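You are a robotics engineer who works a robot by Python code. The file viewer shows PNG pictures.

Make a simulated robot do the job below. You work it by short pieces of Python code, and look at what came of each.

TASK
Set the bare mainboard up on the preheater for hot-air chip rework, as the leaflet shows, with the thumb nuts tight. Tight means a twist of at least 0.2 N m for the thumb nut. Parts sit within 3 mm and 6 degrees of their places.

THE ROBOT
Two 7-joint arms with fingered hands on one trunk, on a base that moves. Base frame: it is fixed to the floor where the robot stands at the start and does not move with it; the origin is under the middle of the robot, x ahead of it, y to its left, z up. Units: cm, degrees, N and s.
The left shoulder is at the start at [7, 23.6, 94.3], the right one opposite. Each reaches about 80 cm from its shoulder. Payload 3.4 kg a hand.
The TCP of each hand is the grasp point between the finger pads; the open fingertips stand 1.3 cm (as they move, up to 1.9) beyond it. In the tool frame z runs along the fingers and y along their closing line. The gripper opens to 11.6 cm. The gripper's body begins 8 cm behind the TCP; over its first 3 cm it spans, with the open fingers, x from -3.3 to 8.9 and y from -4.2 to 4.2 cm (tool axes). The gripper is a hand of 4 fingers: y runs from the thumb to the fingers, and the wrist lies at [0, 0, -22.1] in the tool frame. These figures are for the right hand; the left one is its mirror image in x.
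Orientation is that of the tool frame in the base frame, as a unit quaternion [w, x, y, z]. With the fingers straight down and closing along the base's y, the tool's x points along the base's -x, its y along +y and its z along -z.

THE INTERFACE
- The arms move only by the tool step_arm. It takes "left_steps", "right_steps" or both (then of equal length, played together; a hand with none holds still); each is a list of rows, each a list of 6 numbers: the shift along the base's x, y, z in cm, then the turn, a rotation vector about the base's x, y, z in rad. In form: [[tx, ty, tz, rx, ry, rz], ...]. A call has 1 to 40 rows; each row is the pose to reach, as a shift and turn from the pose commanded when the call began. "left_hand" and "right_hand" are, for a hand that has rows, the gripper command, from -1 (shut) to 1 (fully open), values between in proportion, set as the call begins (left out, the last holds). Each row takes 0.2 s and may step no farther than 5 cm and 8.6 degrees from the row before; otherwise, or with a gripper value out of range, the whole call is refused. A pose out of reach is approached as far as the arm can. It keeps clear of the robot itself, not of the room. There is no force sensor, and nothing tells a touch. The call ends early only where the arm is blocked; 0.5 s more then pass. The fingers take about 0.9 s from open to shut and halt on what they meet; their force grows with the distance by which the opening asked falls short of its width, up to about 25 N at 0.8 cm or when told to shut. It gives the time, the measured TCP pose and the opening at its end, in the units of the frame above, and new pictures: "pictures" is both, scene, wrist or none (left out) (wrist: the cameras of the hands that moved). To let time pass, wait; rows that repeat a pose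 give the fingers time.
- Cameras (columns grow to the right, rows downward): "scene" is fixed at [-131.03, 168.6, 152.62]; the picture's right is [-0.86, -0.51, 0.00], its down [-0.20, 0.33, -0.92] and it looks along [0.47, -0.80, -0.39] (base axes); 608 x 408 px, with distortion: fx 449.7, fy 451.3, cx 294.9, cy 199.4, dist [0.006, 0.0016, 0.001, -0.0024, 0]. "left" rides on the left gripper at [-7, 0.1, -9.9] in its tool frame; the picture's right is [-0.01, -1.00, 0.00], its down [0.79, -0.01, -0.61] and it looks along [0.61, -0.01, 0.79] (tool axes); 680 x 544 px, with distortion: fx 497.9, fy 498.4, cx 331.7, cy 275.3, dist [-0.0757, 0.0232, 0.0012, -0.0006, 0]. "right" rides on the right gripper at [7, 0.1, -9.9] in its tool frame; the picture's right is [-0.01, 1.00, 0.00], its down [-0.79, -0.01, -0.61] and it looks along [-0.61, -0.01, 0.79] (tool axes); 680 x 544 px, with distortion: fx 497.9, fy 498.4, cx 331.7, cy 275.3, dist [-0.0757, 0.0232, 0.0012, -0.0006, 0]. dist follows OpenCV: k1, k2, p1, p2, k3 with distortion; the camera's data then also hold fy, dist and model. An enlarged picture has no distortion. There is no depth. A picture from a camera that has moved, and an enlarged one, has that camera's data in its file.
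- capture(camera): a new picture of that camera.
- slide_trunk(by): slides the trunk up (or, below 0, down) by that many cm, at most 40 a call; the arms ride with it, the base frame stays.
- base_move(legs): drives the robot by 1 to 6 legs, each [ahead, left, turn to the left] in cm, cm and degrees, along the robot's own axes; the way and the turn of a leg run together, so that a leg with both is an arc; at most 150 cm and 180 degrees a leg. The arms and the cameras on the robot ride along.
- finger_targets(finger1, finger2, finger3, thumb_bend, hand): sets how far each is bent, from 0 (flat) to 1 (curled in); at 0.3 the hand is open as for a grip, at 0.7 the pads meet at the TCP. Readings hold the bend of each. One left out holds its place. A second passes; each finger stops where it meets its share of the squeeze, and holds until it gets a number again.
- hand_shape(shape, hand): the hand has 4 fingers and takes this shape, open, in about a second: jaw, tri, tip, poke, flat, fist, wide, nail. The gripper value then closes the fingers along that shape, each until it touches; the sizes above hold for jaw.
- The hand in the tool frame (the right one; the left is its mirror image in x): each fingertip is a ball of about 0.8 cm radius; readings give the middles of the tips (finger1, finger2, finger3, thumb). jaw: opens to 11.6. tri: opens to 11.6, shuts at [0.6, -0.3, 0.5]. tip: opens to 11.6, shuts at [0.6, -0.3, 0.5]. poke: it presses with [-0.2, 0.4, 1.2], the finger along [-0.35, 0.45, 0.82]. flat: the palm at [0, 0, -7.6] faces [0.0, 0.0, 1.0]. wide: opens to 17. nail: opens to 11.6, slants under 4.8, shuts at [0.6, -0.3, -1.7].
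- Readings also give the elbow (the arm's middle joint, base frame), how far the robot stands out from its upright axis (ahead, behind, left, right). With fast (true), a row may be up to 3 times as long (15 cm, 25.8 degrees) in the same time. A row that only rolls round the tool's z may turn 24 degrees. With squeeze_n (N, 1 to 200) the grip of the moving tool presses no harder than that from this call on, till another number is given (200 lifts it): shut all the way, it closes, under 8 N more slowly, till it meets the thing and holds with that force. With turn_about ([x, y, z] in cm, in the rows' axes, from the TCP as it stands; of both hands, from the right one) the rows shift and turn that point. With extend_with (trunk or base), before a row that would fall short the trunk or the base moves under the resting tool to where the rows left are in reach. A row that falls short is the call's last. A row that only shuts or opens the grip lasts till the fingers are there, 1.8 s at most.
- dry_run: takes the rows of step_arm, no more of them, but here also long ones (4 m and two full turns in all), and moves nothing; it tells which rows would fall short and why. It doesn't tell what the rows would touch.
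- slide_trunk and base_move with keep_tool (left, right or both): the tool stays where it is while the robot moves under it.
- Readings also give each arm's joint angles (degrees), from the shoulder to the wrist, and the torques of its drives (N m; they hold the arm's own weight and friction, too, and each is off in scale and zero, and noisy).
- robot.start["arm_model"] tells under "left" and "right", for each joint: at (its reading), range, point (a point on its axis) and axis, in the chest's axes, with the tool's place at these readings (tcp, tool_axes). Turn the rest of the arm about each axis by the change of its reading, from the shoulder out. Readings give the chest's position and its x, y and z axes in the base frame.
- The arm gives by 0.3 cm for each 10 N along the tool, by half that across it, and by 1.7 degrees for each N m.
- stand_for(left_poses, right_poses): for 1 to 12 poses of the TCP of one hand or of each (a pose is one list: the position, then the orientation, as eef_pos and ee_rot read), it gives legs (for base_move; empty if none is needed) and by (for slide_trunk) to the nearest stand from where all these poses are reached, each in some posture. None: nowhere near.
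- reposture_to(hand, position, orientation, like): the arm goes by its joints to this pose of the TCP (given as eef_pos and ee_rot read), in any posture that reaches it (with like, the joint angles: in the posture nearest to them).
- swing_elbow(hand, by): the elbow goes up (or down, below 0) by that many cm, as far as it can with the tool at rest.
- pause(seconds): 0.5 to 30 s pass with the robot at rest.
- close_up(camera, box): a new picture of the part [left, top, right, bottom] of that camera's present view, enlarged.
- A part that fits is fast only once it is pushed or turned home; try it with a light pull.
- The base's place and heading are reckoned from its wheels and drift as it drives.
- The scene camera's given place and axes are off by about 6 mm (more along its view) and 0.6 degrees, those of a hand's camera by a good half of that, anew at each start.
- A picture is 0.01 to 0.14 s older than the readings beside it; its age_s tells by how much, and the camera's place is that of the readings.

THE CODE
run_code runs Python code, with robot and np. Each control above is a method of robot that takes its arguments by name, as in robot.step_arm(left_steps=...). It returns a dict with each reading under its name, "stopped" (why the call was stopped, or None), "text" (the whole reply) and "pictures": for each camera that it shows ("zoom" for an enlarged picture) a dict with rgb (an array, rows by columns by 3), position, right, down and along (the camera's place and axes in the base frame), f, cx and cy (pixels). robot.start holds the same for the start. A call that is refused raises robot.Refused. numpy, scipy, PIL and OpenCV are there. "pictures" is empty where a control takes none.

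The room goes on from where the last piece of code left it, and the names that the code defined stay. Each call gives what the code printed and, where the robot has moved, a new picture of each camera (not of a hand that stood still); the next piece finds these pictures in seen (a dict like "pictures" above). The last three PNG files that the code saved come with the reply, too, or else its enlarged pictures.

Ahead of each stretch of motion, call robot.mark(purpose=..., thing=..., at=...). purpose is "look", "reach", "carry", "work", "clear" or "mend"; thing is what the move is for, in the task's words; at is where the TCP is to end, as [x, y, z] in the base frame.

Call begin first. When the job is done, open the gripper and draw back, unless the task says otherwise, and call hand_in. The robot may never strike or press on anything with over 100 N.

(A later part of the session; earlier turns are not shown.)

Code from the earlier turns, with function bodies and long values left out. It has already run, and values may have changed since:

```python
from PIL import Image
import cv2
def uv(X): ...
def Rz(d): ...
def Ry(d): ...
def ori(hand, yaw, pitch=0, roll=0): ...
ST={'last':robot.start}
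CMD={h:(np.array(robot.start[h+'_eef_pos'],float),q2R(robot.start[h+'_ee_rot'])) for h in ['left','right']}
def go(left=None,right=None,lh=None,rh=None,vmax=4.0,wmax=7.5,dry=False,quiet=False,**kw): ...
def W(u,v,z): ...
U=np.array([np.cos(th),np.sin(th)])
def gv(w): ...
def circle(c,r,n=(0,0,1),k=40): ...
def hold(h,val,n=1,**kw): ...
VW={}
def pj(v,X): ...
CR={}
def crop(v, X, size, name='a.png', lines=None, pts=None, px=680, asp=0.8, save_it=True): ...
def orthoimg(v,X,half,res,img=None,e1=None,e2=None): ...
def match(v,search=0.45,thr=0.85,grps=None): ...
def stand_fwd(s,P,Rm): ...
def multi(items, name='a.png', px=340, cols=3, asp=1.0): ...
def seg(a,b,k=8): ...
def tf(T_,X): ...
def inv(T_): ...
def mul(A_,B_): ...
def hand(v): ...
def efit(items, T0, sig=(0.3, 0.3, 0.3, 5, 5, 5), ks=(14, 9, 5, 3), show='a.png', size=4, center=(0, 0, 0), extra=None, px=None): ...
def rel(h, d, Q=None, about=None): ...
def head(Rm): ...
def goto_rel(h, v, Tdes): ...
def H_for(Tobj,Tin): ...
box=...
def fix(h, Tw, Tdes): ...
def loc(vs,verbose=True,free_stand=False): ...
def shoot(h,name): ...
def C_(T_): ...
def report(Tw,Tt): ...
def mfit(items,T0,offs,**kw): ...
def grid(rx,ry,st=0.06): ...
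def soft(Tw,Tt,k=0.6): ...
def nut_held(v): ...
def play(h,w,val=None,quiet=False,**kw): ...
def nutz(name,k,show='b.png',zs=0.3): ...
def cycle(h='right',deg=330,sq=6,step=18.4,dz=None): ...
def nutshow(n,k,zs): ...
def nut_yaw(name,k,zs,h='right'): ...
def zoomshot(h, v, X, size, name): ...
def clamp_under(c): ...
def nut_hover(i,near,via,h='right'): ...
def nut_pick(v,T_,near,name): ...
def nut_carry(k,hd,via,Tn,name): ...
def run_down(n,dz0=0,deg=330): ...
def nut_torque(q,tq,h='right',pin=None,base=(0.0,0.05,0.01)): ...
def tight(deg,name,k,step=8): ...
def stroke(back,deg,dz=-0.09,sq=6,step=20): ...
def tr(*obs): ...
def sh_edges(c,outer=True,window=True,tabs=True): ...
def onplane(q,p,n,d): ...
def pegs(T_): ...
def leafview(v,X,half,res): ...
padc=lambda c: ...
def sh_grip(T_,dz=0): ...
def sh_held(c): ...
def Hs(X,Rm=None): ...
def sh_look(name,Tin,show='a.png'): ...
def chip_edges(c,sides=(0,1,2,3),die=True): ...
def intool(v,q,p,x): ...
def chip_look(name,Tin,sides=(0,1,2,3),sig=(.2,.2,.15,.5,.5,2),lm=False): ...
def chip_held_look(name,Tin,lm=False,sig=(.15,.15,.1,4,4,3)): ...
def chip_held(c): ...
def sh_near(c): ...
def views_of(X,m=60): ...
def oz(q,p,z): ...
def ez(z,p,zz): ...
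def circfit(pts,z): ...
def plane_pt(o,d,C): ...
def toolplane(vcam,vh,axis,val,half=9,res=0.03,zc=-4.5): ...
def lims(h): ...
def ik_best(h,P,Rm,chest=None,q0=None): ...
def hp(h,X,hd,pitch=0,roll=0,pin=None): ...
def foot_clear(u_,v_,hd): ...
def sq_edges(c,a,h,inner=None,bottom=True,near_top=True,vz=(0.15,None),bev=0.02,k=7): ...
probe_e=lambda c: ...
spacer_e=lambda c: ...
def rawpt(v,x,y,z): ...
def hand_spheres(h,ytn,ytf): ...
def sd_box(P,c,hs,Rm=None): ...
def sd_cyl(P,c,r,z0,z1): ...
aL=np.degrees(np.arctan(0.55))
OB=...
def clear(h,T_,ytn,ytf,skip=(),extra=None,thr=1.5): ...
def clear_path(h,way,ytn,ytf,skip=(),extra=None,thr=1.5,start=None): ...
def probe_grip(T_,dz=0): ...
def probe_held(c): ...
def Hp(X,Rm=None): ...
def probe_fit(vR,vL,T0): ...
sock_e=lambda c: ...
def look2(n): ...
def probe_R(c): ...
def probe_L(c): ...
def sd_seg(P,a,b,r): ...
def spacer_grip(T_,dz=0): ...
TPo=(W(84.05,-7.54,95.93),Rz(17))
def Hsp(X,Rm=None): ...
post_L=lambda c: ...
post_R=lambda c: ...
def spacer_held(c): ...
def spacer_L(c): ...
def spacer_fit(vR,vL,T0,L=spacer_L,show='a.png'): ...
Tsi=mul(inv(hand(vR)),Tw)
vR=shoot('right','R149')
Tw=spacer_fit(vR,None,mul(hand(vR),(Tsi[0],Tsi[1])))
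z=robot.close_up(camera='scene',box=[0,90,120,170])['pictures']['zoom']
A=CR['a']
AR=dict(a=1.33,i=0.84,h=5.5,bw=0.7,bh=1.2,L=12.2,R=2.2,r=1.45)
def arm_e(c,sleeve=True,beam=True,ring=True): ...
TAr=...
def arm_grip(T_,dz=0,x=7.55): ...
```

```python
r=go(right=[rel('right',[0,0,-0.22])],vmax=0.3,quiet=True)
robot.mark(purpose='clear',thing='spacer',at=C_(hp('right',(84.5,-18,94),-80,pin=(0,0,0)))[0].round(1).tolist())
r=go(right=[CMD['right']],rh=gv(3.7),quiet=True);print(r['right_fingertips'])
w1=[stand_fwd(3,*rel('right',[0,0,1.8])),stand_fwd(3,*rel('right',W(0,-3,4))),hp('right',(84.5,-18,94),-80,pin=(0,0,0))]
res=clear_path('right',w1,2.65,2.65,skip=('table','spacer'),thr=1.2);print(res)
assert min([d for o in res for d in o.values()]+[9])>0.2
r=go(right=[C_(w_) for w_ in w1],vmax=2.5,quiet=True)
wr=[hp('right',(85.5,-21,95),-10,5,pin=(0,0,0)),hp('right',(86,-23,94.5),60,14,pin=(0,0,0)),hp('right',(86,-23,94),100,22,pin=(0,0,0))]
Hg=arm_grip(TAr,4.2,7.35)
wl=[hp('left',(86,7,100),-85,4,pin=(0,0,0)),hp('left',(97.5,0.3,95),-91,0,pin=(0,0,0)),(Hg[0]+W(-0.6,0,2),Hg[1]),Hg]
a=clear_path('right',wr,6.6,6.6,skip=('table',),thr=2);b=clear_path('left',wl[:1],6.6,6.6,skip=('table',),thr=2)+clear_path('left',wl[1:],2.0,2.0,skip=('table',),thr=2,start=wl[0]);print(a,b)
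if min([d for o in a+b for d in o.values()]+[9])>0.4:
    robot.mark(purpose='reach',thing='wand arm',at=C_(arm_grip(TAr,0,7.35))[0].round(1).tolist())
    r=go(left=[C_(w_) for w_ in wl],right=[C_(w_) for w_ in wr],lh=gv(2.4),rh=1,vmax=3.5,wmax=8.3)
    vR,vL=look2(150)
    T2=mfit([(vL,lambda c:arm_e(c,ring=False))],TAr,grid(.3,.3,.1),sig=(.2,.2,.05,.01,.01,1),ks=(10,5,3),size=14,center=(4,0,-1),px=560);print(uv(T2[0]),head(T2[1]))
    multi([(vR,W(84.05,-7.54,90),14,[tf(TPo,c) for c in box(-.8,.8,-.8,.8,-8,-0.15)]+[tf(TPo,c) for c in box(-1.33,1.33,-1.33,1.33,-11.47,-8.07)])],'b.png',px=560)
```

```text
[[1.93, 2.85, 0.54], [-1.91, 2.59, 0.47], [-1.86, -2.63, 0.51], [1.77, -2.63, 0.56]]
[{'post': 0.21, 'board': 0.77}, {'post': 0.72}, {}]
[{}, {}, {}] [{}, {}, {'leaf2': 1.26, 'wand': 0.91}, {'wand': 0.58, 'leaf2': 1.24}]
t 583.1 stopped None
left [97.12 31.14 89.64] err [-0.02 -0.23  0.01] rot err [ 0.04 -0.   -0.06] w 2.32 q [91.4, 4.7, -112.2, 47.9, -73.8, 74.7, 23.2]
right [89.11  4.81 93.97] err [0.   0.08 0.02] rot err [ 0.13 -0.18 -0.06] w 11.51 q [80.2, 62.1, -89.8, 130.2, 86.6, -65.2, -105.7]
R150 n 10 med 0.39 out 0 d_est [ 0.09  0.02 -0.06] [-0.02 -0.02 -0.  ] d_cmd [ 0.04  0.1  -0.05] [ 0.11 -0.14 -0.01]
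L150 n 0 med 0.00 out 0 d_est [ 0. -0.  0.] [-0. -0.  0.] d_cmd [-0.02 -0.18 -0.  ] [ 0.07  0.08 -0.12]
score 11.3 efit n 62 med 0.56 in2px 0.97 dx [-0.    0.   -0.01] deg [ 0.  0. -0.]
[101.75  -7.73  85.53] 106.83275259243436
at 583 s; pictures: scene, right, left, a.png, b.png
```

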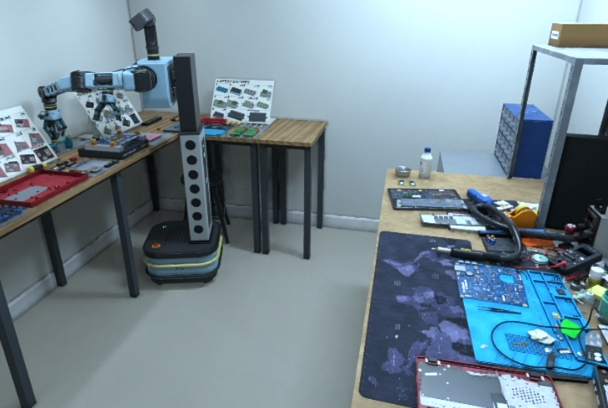

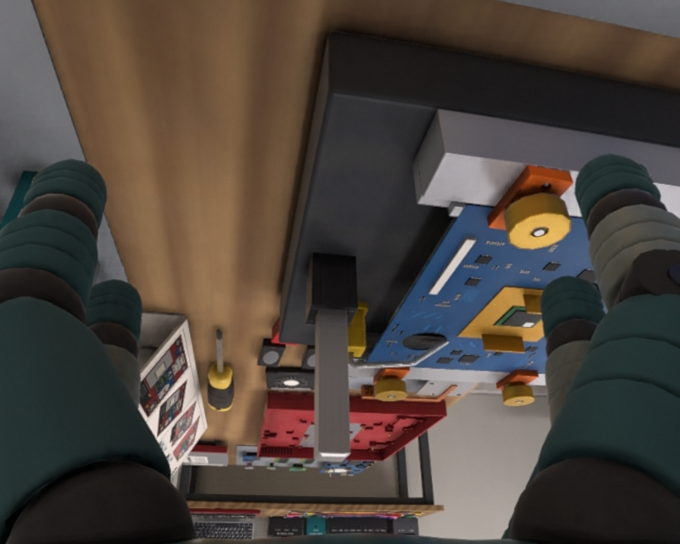

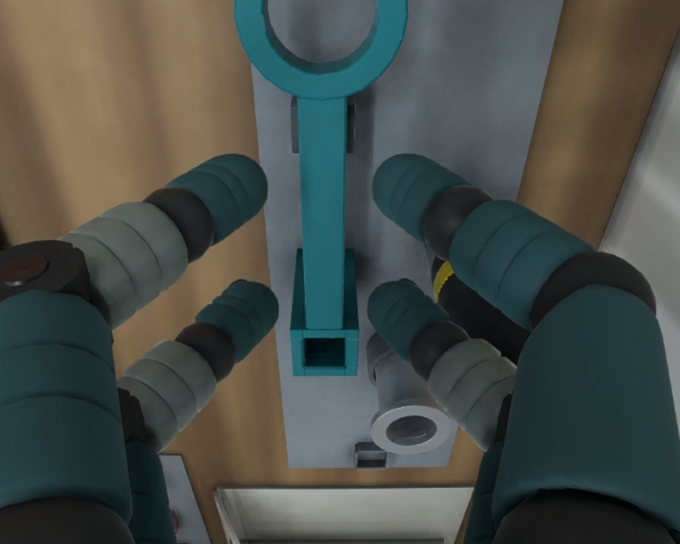

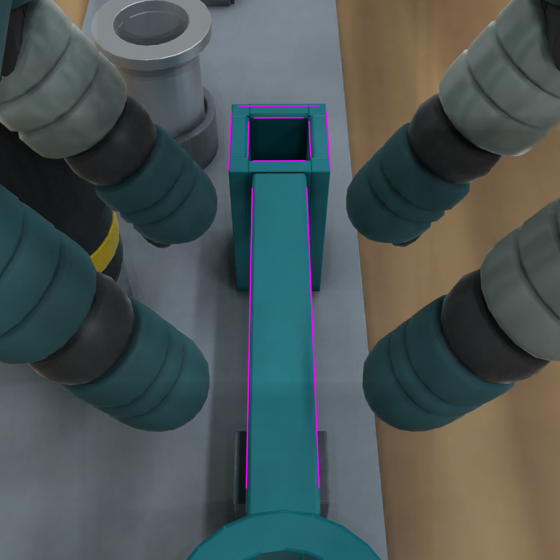

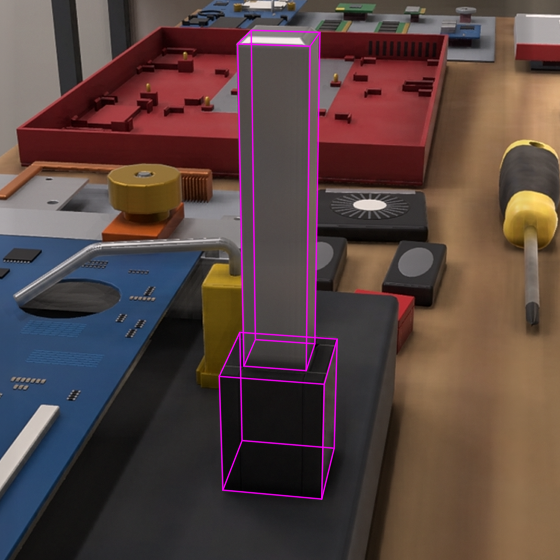

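```python
import inspect
import os,glob
print(sorted(glob.glob('*.png'),key=os.path.getmtime)[-30:])
print(os.getcwd())
print([n for n in sorted(glob.glob('*.png')) if 'leaf' in n.lower()])
from PIL import Image
a=robot.capture(camera='left')['pictures']['left']['rgb'];b=robot.capture(camera='right')['pictures']['right']['rgb']
Image.fromarray(np.concatenate([a,b],1)).save('a.png')
```

```text
['z.png', 'c.png', 'a.png', 'b.png']
/workdir/runs/start0
[]
at 583 s; pictures: a.png
```

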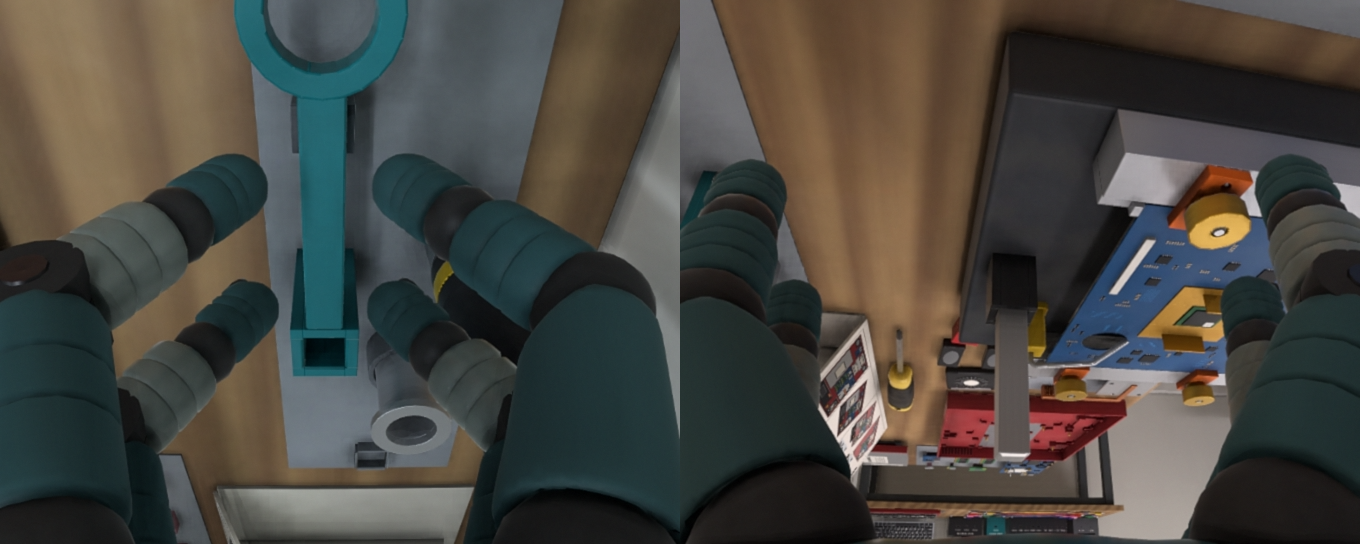

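```python
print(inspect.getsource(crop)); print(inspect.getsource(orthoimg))
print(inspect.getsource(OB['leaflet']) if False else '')
X=W(96,-38,86)
print(views_of(X))
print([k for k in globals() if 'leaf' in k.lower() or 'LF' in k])
```

```text
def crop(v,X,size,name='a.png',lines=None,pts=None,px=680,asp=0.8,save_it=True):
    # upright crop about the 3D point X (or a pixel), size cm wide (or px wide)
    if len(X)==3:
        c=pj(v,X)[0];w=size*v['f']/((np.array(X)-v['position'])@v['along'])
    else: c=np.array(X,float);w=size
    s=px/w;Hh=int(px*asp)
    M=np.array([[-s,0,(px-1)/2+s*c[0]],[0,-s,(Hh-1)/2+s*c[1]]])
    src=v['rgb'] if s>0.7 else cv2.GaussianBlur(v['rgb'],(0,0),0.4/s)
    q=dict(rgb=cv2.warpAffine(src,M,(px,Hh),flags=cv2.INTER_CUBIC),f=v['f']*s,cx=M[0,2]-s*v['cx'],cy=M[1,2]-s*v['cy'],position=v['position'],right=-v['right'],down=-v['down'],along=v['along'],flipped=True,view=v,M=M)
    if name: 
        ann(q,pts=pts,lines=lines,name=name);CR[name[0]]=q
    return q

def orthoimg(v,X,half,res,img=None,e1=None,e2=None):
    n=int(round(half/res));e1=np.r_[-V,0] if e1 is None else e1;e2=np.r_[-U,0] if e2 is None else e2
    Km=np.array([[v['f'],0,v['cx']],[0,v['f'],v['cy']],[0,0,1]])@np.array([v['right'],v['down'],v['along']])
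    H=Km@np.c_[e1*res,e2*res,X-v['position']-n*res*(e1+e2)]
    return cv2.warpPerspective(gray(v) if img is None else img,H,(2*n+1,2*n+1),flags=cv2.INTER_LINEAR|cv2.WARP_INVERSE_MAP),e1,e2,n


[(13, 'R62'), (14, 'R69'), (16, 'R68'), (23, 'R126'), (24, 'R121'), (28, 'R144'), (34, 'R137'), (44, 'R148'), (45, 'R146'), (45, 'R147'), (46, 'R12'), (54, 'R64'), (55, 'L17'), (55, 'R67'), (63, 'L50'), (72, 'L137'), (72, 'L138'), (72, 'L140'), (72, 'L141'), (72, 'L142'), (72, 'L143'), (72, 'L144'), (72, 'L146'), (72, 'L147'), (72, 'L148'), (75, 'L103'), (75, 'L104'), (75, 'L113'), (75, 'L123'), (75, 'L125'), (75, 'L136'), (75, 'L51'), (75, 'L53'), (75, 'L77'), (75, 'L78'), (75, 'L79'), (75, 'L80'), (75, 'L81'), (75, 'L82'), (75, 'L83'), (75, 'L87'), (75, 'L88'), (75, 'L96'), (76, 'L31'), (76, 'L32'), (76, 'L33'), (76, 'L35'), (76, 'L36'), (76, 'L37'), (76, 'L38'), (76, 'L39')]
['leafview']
at 583 s; pictures: none, as the robot has not moved
```

```python
for n in ['R62','R69','R68','R12','R64','R67']:
    v=VW[n];print(n,uv(v['position']),pj(v,X))
ims=[cv2.resize(VW[n]['rgb'],(540,430),interpolation=cv2.INTER_AREA)[::-1,::-1] for n in ['R62','R69','R68','R12','R64','R67']]
Image.fromarray(np.concatenate([np.concatenate(ims[:3],1),np.concatenate(ims[3:],1)],0)).save('a.png')
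```

```text
R62 [ 88.89 -44.01  95.37] [[123.85 538.28]]
R69 [ 88.84 -49.3   91.5 ] [[ 216.75 1380.48]]
R68 [ 88.88 -49.58  95.32] [[ 389.97 1022.89]]
R12 [ 56.17 -31.76 109.  ] [[ 951.85 1404.37]]
R64 [76.86 10.66 99.8 ] [[1727.6  1629.63]]
R67 [ 77.18  10.88 101.21] [[1744.76 1624.61]]
at 583 s; pictures: a.png
```

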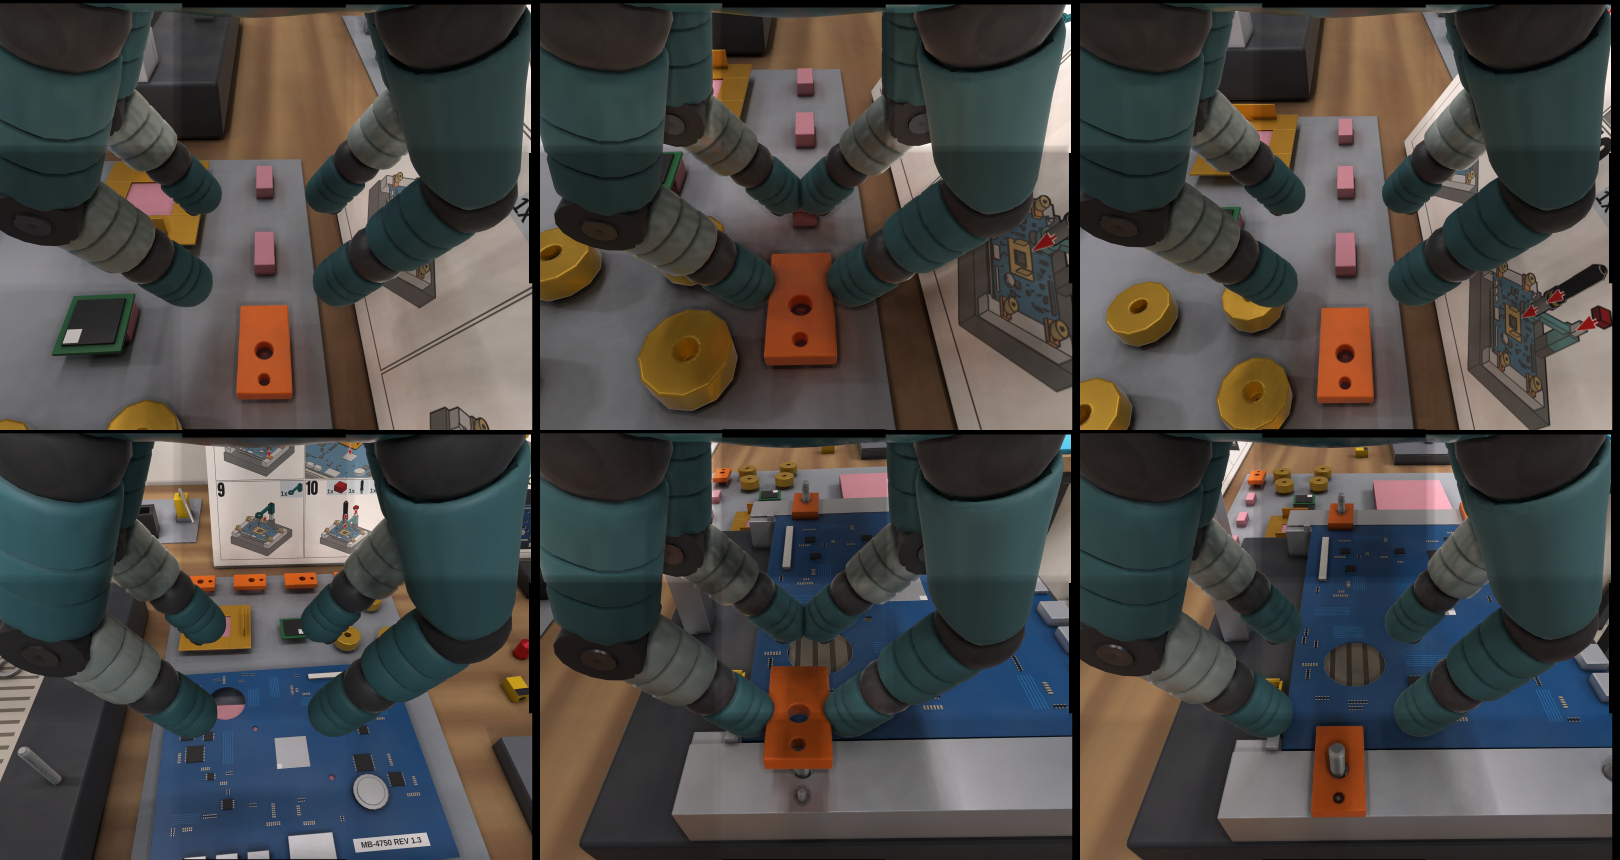

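```python
e2=-np.r_[0.55*U,1.0];e2/=np.linalg.norm(e2)
Xc=W(93.25+0.55*5.5,-38,85.8)
ims=[leafview(VW[n],Xc,11,0.025) for n in ['R12','R68']]
Image.fromarray(np.concatenate(ims,1)).save('a.png')
print(views_of(W(93.25+0.55*9,-46,89.3)))
```

```text
[(49, 'R12'), (51, 'R146'), (51, 'R147'), (83, 'L31'), (83, 'L32'), (83, 'L33'), (83, 'L35'), (83, 'L36'), (83, 'L37'), (83, 'L39'), (84, 'L38')]
at 583 s; pictures: a.png
```

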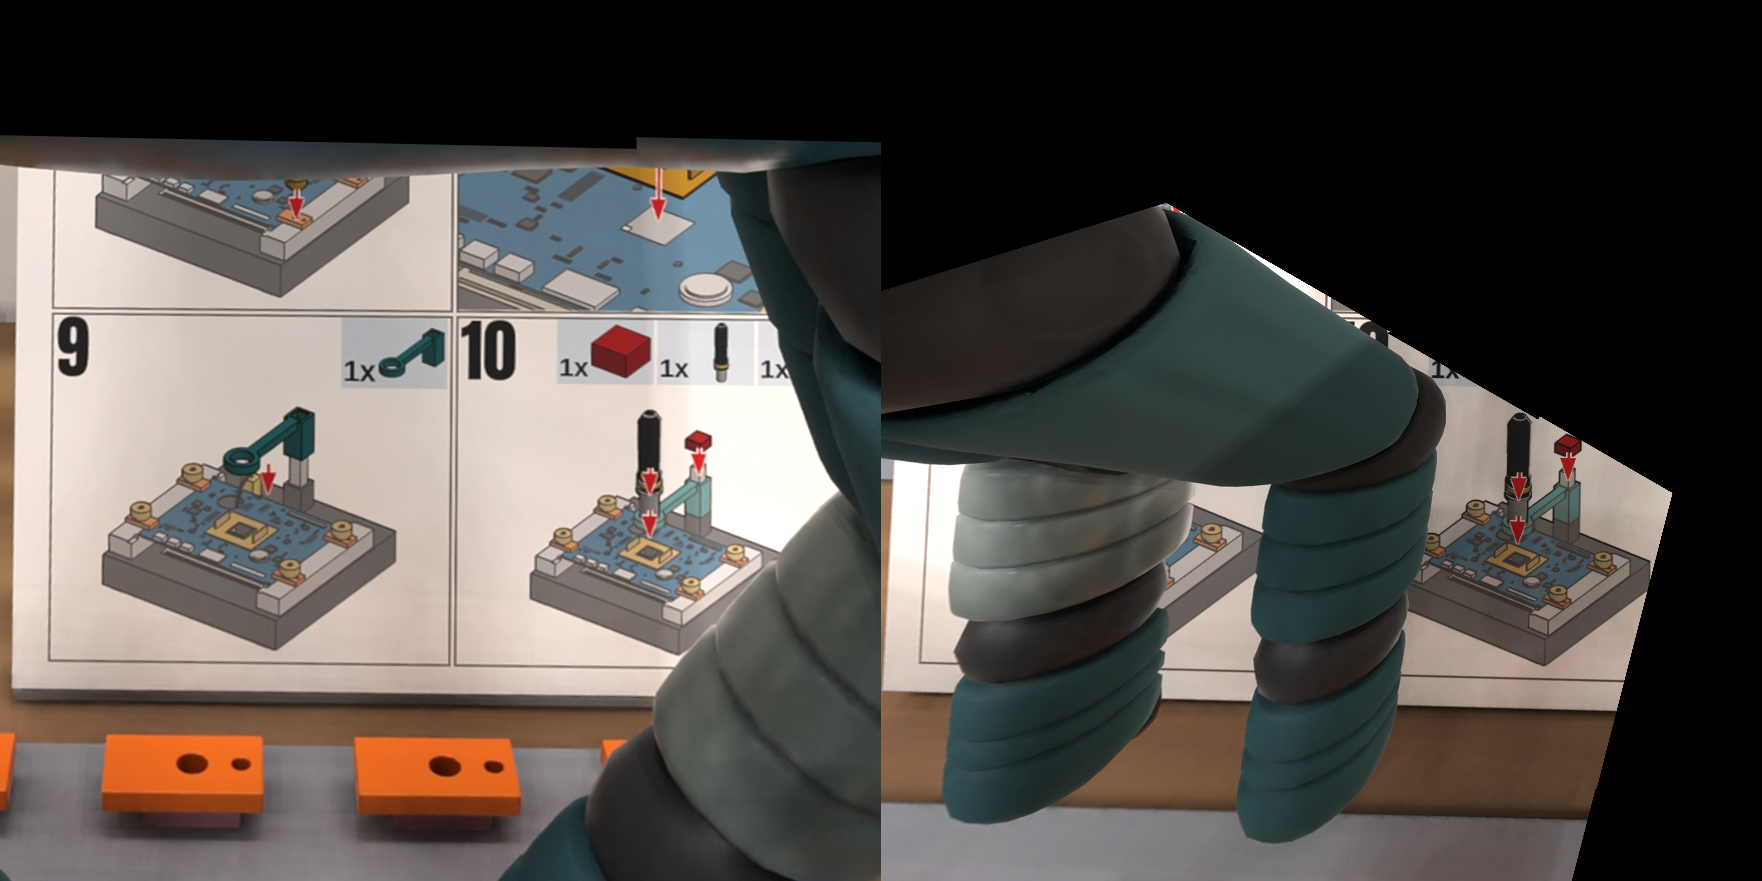

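```python
Tg=arm_grip(T2,0,7.35)
print(uv(Tg[0]),uv(vL['P']))
print(clear_path('left',[Tg],2.0,2.0,start=hand(vL)))
cp=clear_path('left',[Tg],2.0,2.0,start=hand(vL),skip=('arm',))[0]
if min(cp.values(),default=9)>0.3:
    c=goto_rel('left',vL,Tg)
    robot.mark(purpose='reach',thing='teal arm (wand holder arm)',at=[float(x) for x in c[0]])
    go(left=[c],vmax=1.5)
    vL=shoot('left','L151')
    T3=efit([(vL,arm_e)],T2,sig=(0.3,0.3,0.05,0.5,0.5,2),center=(5,0,0),size=14,px=700)
    print(uv(T3[0]),head(T3[1]));print(tf(inv(hand(vL)),tf(T3,[[5.45,0,-0.5],[9.25,0,-0.5]])));print(vL['tips'])
```

```text
[101.9   -0.38  85.48] [101.87  -0.37  89.7 ]
[{'wand': 0.43, 'leaf2': 1.39, 'arm': 0.44}]
t 584.5 stopped None
left [97.16 31.28 85.31] err [-0.01 -0.07 -0.1 ] rot err [ 0.11  0.08 -0.04] w 2.32 q [86.2, 2.3, -113.2, 42.7, -75.1, 71.5, 21.3]
efit n 78 med 0.52 in2px 0.88 dx [-0.02  0.09  0.07] deg [0.43 0.19 0.03]
[101.75  -7.64  85.6 ] 106.86302516224694
[[ 1.86 -0.04  0.27]
 [-1.94 -0.04  0.24]]
[[-1.86  1.95  0.6 ]
 [ 1.88  2.    0.51]
 [ 1.94 -2.11  0.47]
 [-1.86 -2.04  0.48]]
at 585 s; pictures: scene, left, a.png
```

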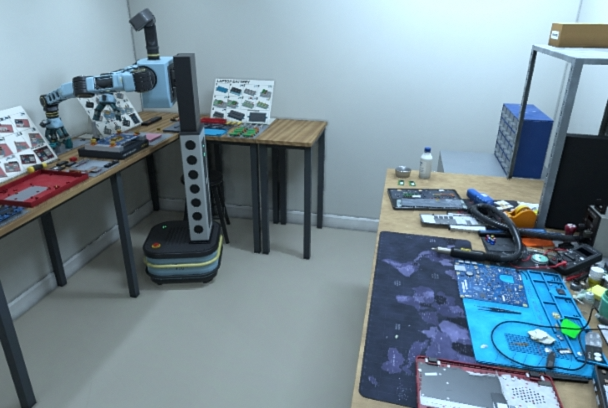

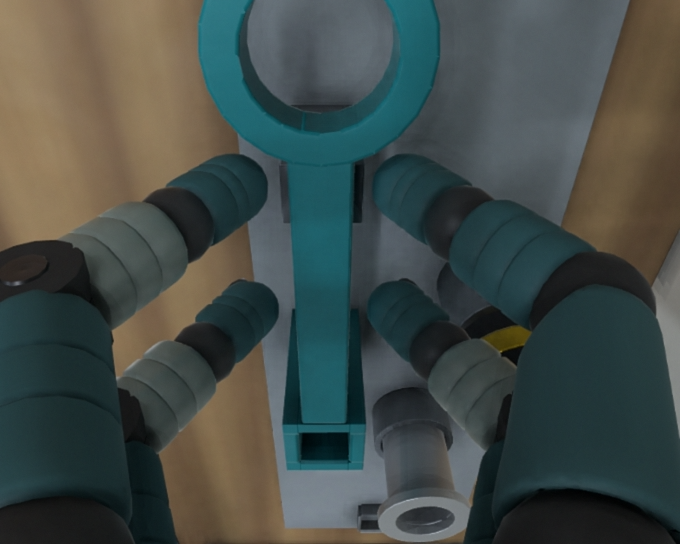

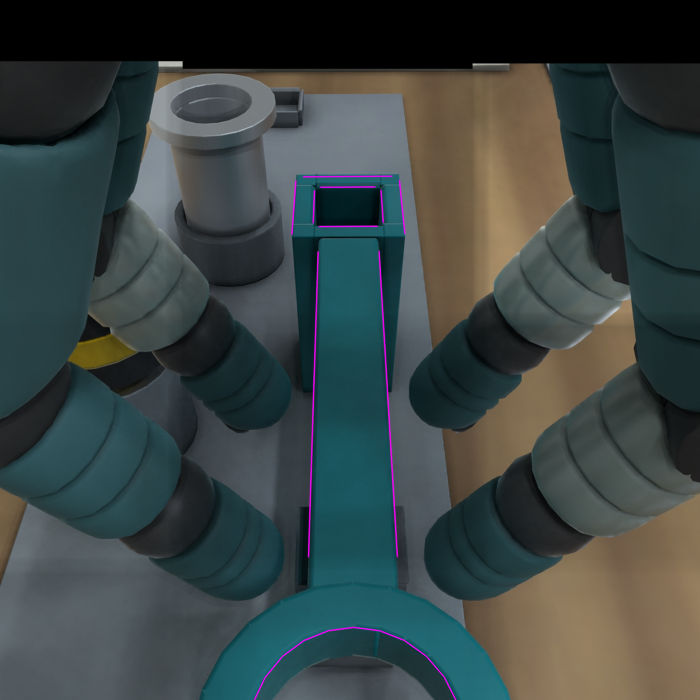

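```python
robot.mark(purpose='reach',thing='teal arm (wand holder arm)',at=[float(x) for x in rel('left',[0,0,0.2])[0]])
go(left=[rel('left',[0,0,0.2])])
hold('left',-1,n=6,squeeze_n=14)
vL=shoot('left','L152')
T3=efit([(vL,arm_e)],T3,sig=(0.3,0.3,0.1,2,1,2),center=(5,0,0),size=14,px=700)
print(uv(T3[0]),head(T3[1]),T3[1][:,2]);print(tf(inv(hand(vL)),tf(T3,[[5.45,0,-0.5],[9.25,0,-0.5]])))
```

```text
t 585.3 stopped None
left [97.12 31.28 85.6 ] err [-0.05 -0.07 -0.01] rot err [ 0.11  0.08 -0.04] w 2.32 q [86.4, 2.4, -113.1, 42.8, -75.0, 71.7, 21.3]
t 587.1 None w 0.98 [[-1.84, 1.31, 0.38], [1.96, 1.36, 0.35], [1.9, -1.19, 0.35], [-1.82, -1.15, 0.41]] [0.67, 0.67, 0.68, 0.67]
efit n 75 med 0.57 in2px 0.88 dx [0.05 0.11 0.06] deg [0.48 0.45 0.44]
[101.83  -7.55  85.66] 107.29446416236834 [ 0.01 -0.02  1.  ]
[[ 1.86  0.02  0.42]
 [-1.94  0.06  0.36]]
at 587 s; pictures: scene, left, a.png
```

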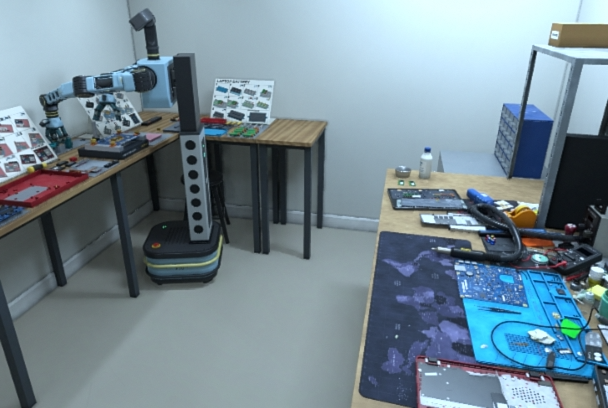

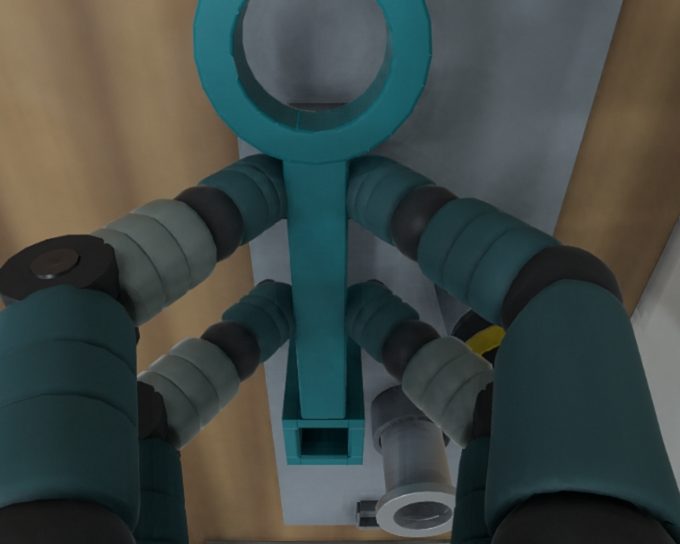

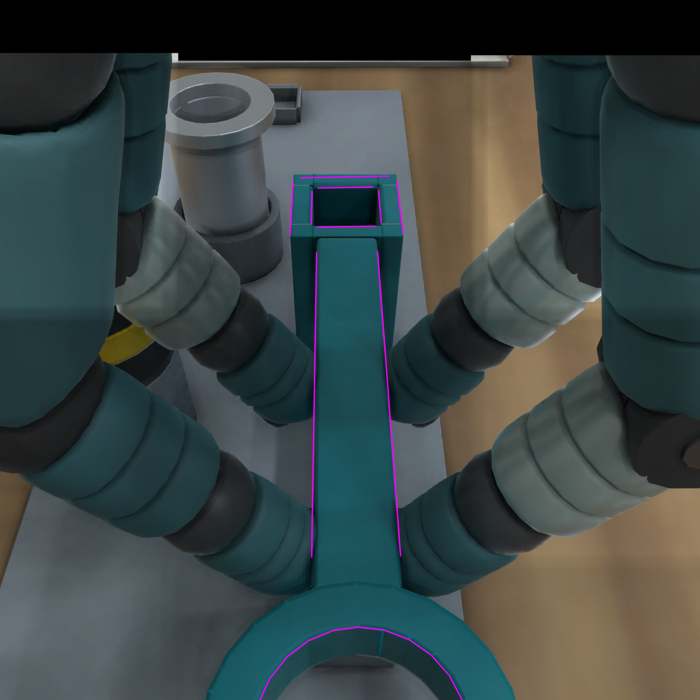

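```python
Ain=mul(inv(hand(vL)),T3)
def arm_pts():
    S_=[(x,y,z,0.1) for x in (-1.3,1.3) for y in (-1.3,1.3) for z in (-5.4,-4,-2,-0.1)]+[(x,0,-0.6,0.85) for x in np.linspace(1.5,10,10)]+[(12.2+1.7*np.cos(a),1.7*np.sin(a),-0.6,0.75) for a in np.linspace(0,6.28,12)]
    return np.array(S_)
def ext(Tin,S_): return np.c_[tf(Tin,S_[:,:3]),S_[:,3]]
def armT(u,v,z,hd): return (W(u,v,z),Rz(hd))
ways=[H_for((T3[0]+[0,0,2.5],T3[1]),Ain),H_for(armT(99.3,-7.6,94,115),Ain),H_for(armT(93,-7.6,102.5,155),Ain),H_for(armT(86,-7.55,103.3,192),Ain),H_for(armT(84.05,-7.54,102.7,197),Ain)]
print([uv(w[0]) for w in ways])
print(clear_path('left',ways,1.3,1.3,skip=('arm',),extra=ext(Ain,arm_pts()),start=hand(vL)))
go(left=[goto_rel('left',vL,w) for w in ways],dry=True,vmax=3.5,wmax=7)
print(ST['last']['left_elbow'],ST['last']['right_elbow'])
```

```text
[array([101.96,  -0.24,  88.18]), array([98.45, -0.33, 93.89]), array([ 87.67,  -2.58, 102.39]), array([ 78.73,  -6.75, 103.19]), array([ 76.73,  -7.38, 102.59])]
[{'wand': 0.75, 'table': 0.02, 'leaf2': 1.26}, {'wand': 0.75, 'leaf2': 1.15}, {}, {}, {'post': 1.42}]
15 rows every row is in reach
left fingertips at the last pose, as now bent (base frame): [[74.0, 14.9, 102.1], [77.7, 16.0, 102.1], [76.9, 18.4, 102.2], [73.4, 17.2, 102.1]]
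[67.77, 30.41, 116.94] [96.34, -32.96, 116.92]
at 587 s; pictures: scene
```

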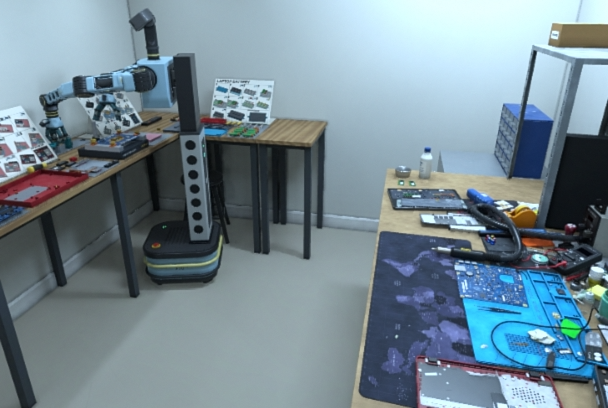

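```python
cs=[goto_rel('left',vL,w) for w in ways]
robot.mark(purpose='carry',thing='teal arm (wand holder arm)',at=[float(x) for x in cs[-1][0]])
go(left=cs,vmax=2.6,wmax=6)
vR,vL=look2(153)
print(ST['last']['left_gripper_width'])
Tw=mul(hand(vL),Ain);print(uv(Tw[0]),head(Tw[1]),Tw[1][:,2])
multi([(vR,TPo[0]+[0,0,2],12),(vL,Tw[0],12)],'a.png',px=600)
```

```text
t 591.4 stopped None
left [ 75.49  16.69 102.44] err [ 0.05 -0.03 -0.1 ] rot err [ 0.21  0.42 -0.15] w 0.98 q [128.1, 29.8, -113.5, 126.9, -65.4, 69.9, 158.1]
R153 n 8 med 0.19 out 0 d_est [ 0.09  0.03 -0.06] [-0.01 -0.03 -0.02] d_cmd [ 0.04  0.13 -0.06] [ 0.06 -0.11 -0.01]
L153 n 8 med 0.15 out 0 d_est [ 0.06 -0.02 -0.02] [-0.02 -0.05  0.01] d_cmd [ 0.08  0.05 -0.14] [ 0.15  0.37 -0.19]
0.98
[ 84.15  -7.5  102.55] -163.04269992153888 [ 0. -0.  1.]
at 591 s; pictures: scene, left, a.png
```

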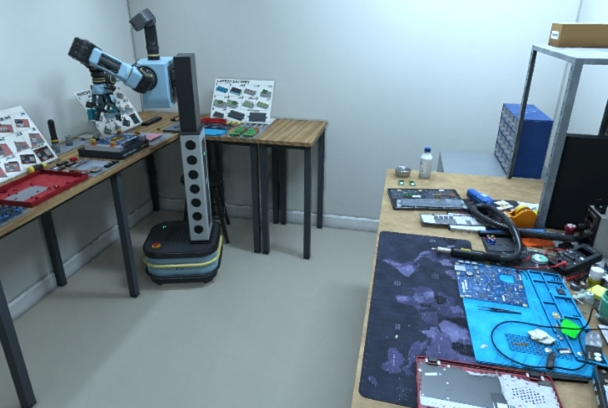

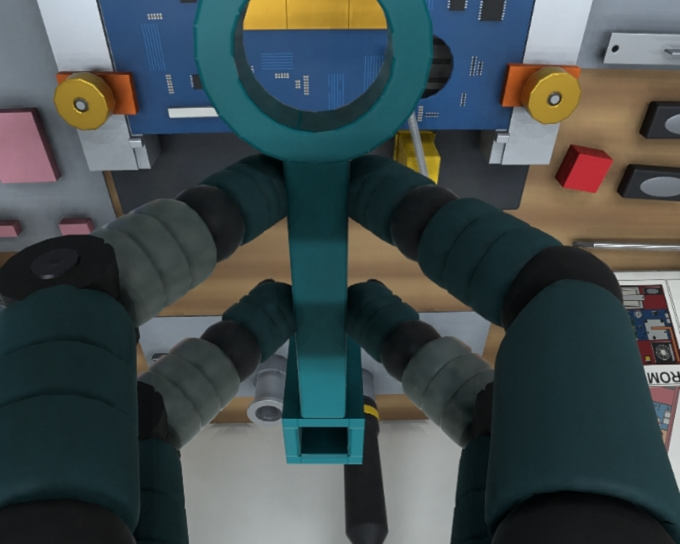

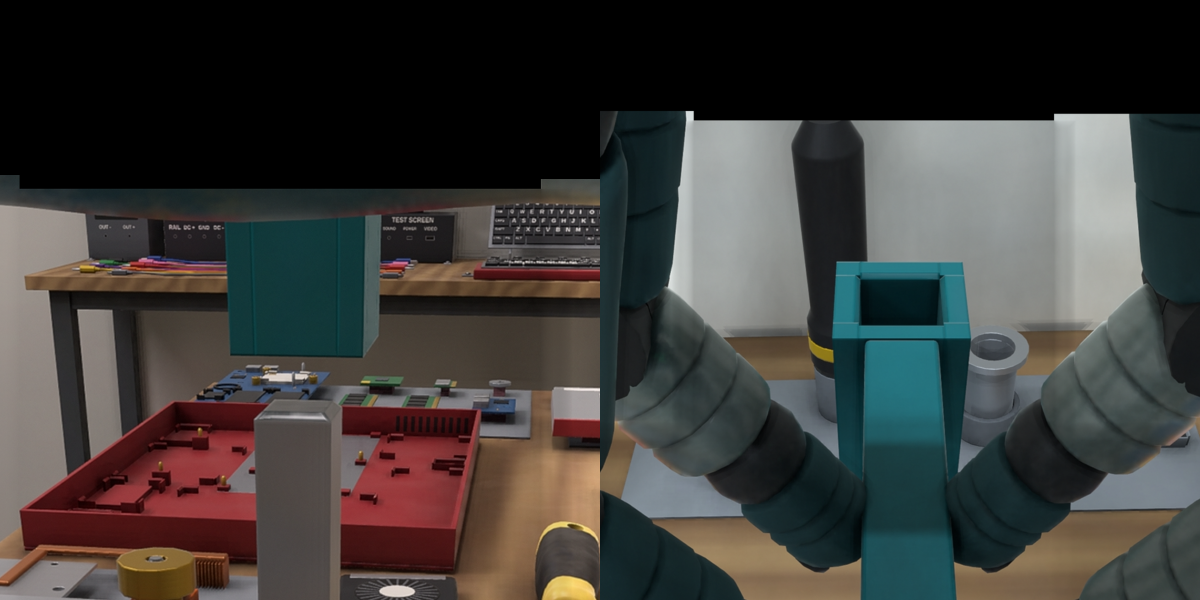

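```python
def sl_low(c,z0=2.9):
    return [x for x in sq_edges(c,AR['a'],AR['h'],vz=(z0,None)) if x[:,2].max()<-1]
def arm_L(c):
    cs=arm_e(c);a=AR['a']
    cs+=[seg([a,s*a,-0.2],[a,s*a,-2.6],7) for s in (1,-1)]+[seg([a,s*0.75,0],[a,s*1.2,0],3) for s in (1,-1)]
    return cs
def post_e(c,z0=0.3,z1=5.5): return [x for x in sq_edges(c,0.8,11,vz=(z0,z1),bottom=False,k=9) if x[:,2].max()<-0.2]
Tw=efit([(vR,sl_low),(vL,arm_L)],Tw,sig=(0.3,0.3,0.3,2,2,2),center=(0,0,-3),size=9,px=600)
print(uv(Tw[0]),head(Tw[1]),Rz(-18)@Tw[1][:,2],'mouth',uv(tf(Tw,[0,0,-5.5])[0]))
Tp_=efit([(vR,post_e)],TPo,sig=(0.1,0.02,0.01,0.2,0.2,0.5),center=(0,0,-2),size=9,px=600,show='b.png')
print(uv(Tp_[0]))
```

```text
efit n 132 med 0.83 in2px 0.85 dx [ 0.02 -0.01  0.02] deg [ 1.03  0.29 -0.07]
[ 84.17  -7.51 102.57] -163.11261469515085 [ 0.   -0.02  1.  ] mouth [84.17 -7.38 97.07]
efit n 18 med 1.10 in2px 0.83 dx [-0.03 -0.   -0.  ] deg [-0.01 -0.   -0.31]
[84.02 -7.53 95.93]
at 591 s; pictures: a.png, b.png
```

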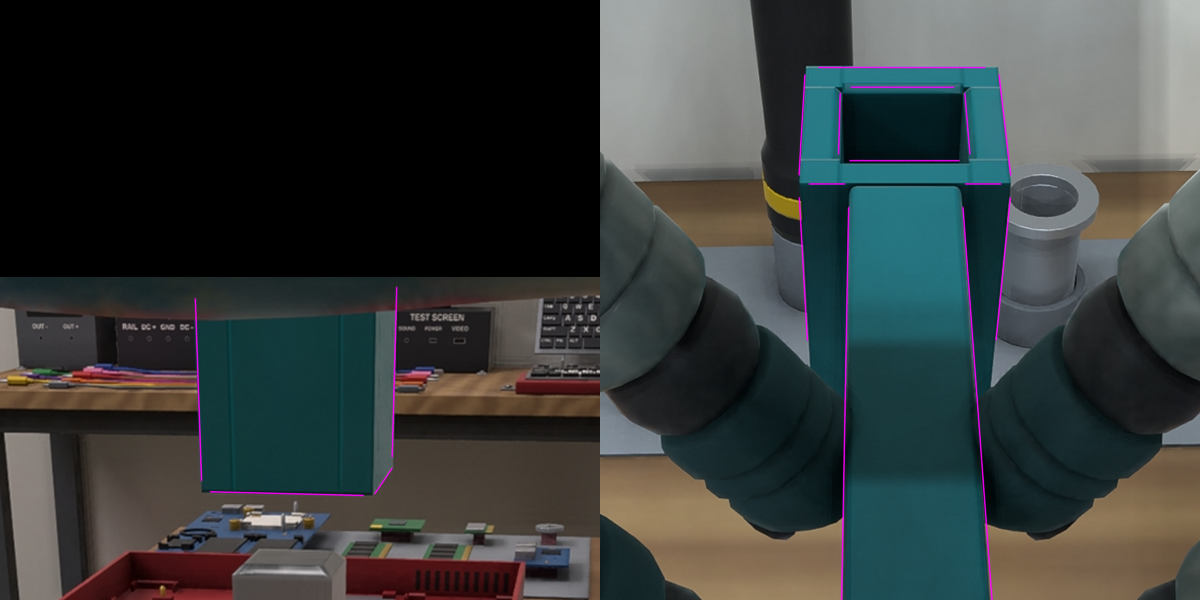

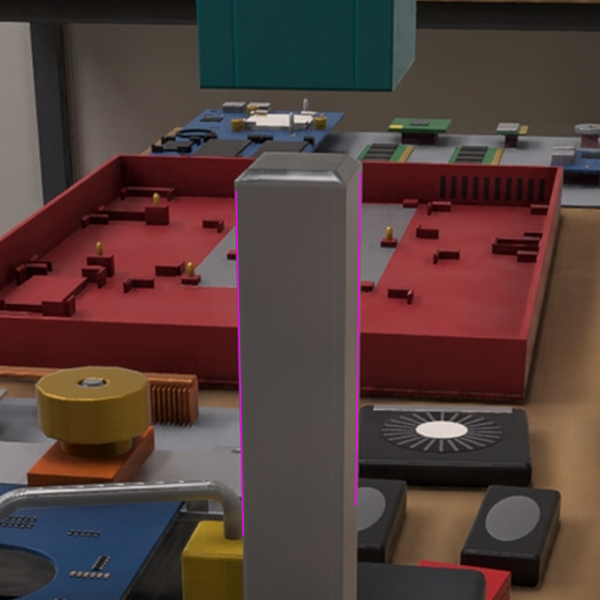

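```python
np.set_printoptions(precision=3,suppress=True)
print(Rz(-18)@Tw[1][:,2])
def mouth(T_): return (tf(T_,[0,0,-5.5])[0],T_[1])
Tt=(W(84.03,-7.54,96.35),Rz(197))
Tm=mouth(Tw)
c=fix('left',soft(Tm,Tt,0.85),Tt)
Ain=mul(inv(hand(vL)),Tw)
robot.mark(purpose='carry',thing='teal arm onto the post',at=[float(x) for x in c[0]])
go(left=[c],vmax=0.5)
vR,vL=look2(154)
Tw=efit([(vR,sl_low),(vL,arm_L)],mul(hand(vL),Ain),sig=(0.3,0.3,0.3,2,2,2),center=(0,0,-3),size=7,px=800)
report(mouth(Tw),Tt)
```

```text
[ 0.    -0.024  1.   ]
t 592.1 stopped None
left [ 75.36  16.57 101.77] err [ 0.031 -0.091 -0.035] rot err [0.156 0.433 0.175] w 0.98 q [127.3, 30.6, -114.1, 127.8, -66.4, 68.2, 158.7]
R154 n 9 med 0.28 out 0 d_est [ 0.085  0.027 -0.062] [-0.043 -0.018 -0.015] d_cmd [ 0.026  0.125 -0.048] [ 0.085 -0.137 -0.024]
L154 n 8 med 0.10 out 0 d_est [ 0.097  0.016 -0.013] [-0.005 -0.079 -0.   ] d_cmd [ 0.106 -0.073 -0.033] [0.184 0.321 0.148]
efit n 127 med 0.59 in2px 0.88 dx [-0.     0.001  0.002] deg [0.111 0.034 0.004]
off [ 0.012 -0.039  0.111] yaw 0.35 up [-0.001 -0.002  1.   ]
at 592 s; pictures: scene, left, a.png
```

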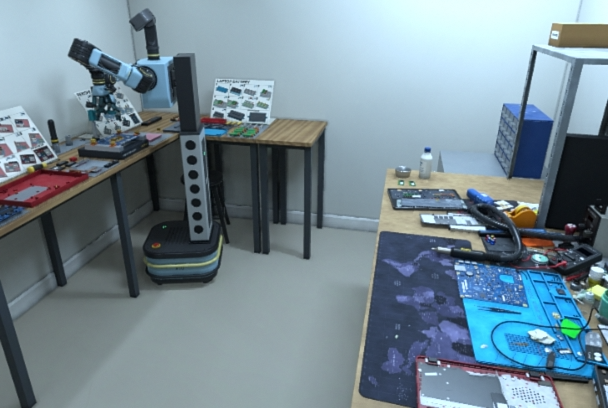

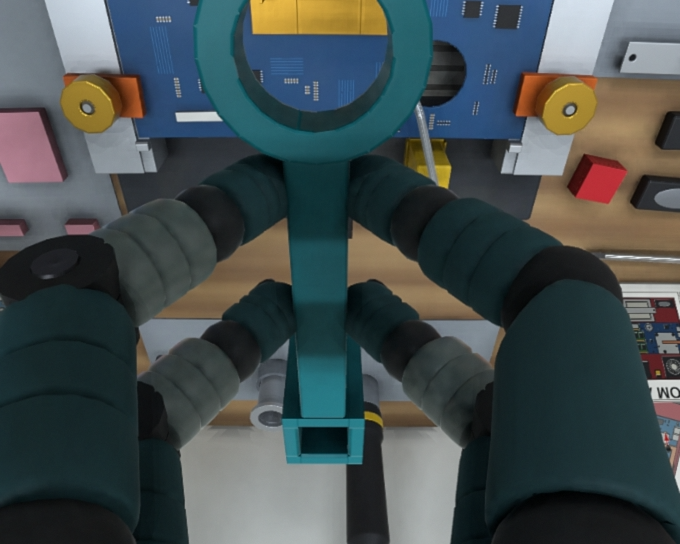

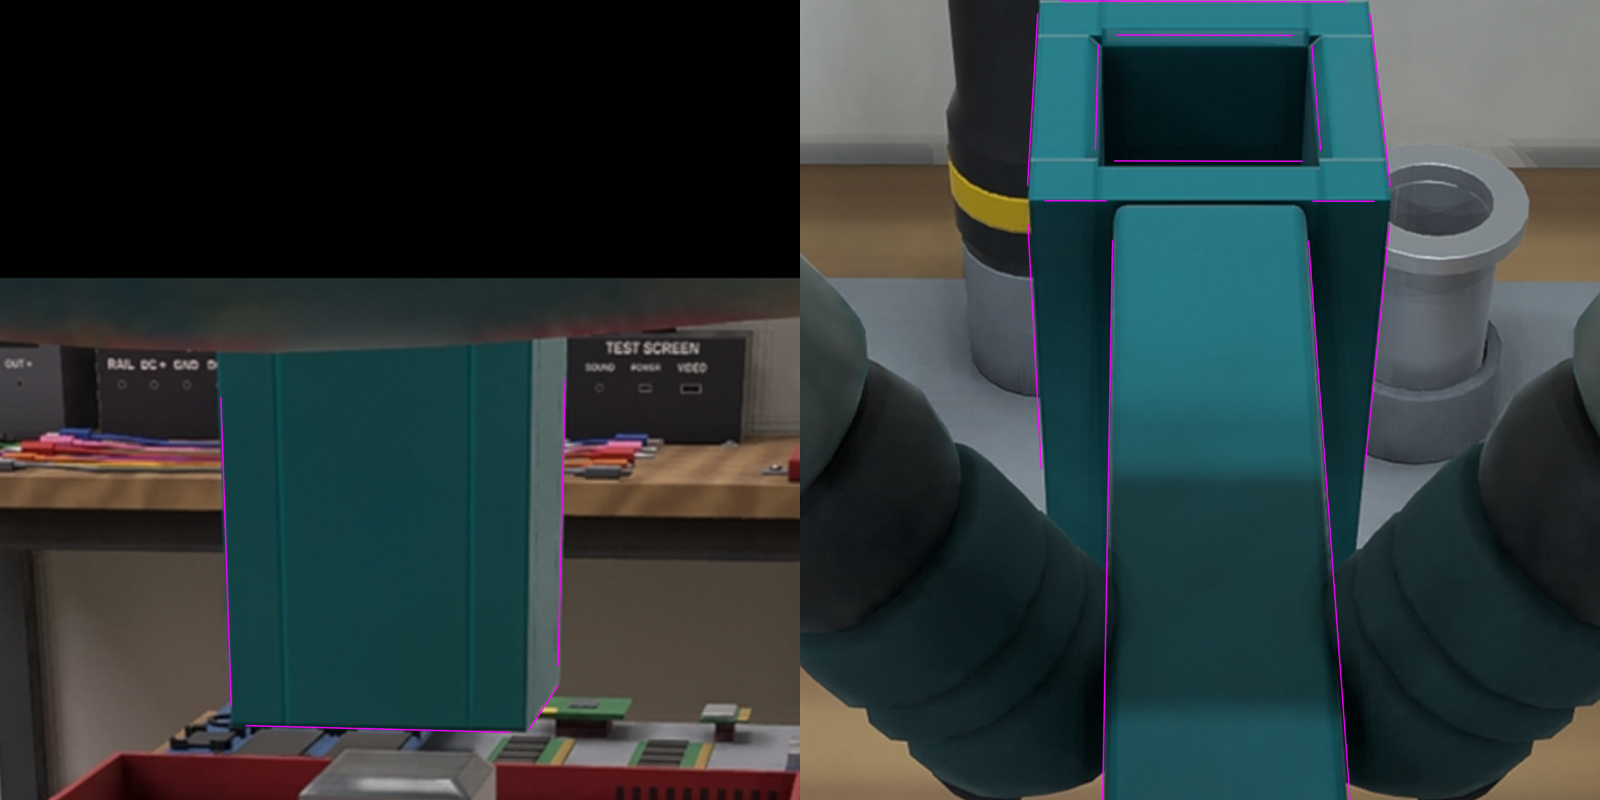

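```python
Ain=mul(inv(hand(vL)),Tw)
c=rel('left',[0,0,-2.0],Rz(-0.25),mouth(Tw)[0])
robot.mark(purpose='carry',thing='teal arm onto the post',at=[float(x) for x in c[0]])
go(left=[c],vmax=0.4)
vR,vL=look2(155)
Tw=efit([(vR,lambda c:sl_low(c,1.2)),(vL,arm_L)],mul(hand(vL),Ain),sig=(0.3,0.3,0.3,2,2,2),center=(0,0,-3),size=9,px=600)
report(mouth(Tw),Tt);print(ST['last']['left_gripper_width'])
```

```text
t 593.7 stopped None
left [75.25 16.69 99.9 ] err [-0.069 -0.001  0.095] rot err [ 0.342 -0.007 -0.024] w 1.06 q [125.6, 29.7, -116.2, 128.6, -69.9, 65.8, 159.9]
R155 n 10 med 0.28 out 0 d_est [ 0.094  0.031 -0.062] [-0.033 -0.026 -0.017] d_cmd [ 0.031  0.099 -0.039] [ 0.101 -0.158 -0.026]
L155 n 8 med 0.26 out 0 d_est [ 0.095 -0.036 -0.109] [-0.051 -0.042 -0.059] d_cmd [ 0.004 -0.063 -0.007] [ 0.266 -0.035 -0.093]
efit n 130 med 0.64 in2px 0.86 dx [-0.015  0.048  0.076] deg [-0.196 -0.664  0.197]
off [ 0.008 -0.019 -1.74 ] yaw 0.06 up [-0.017  0.005  1.   ]
1.06
at 594 s; pictures: scene, left, a.png
```

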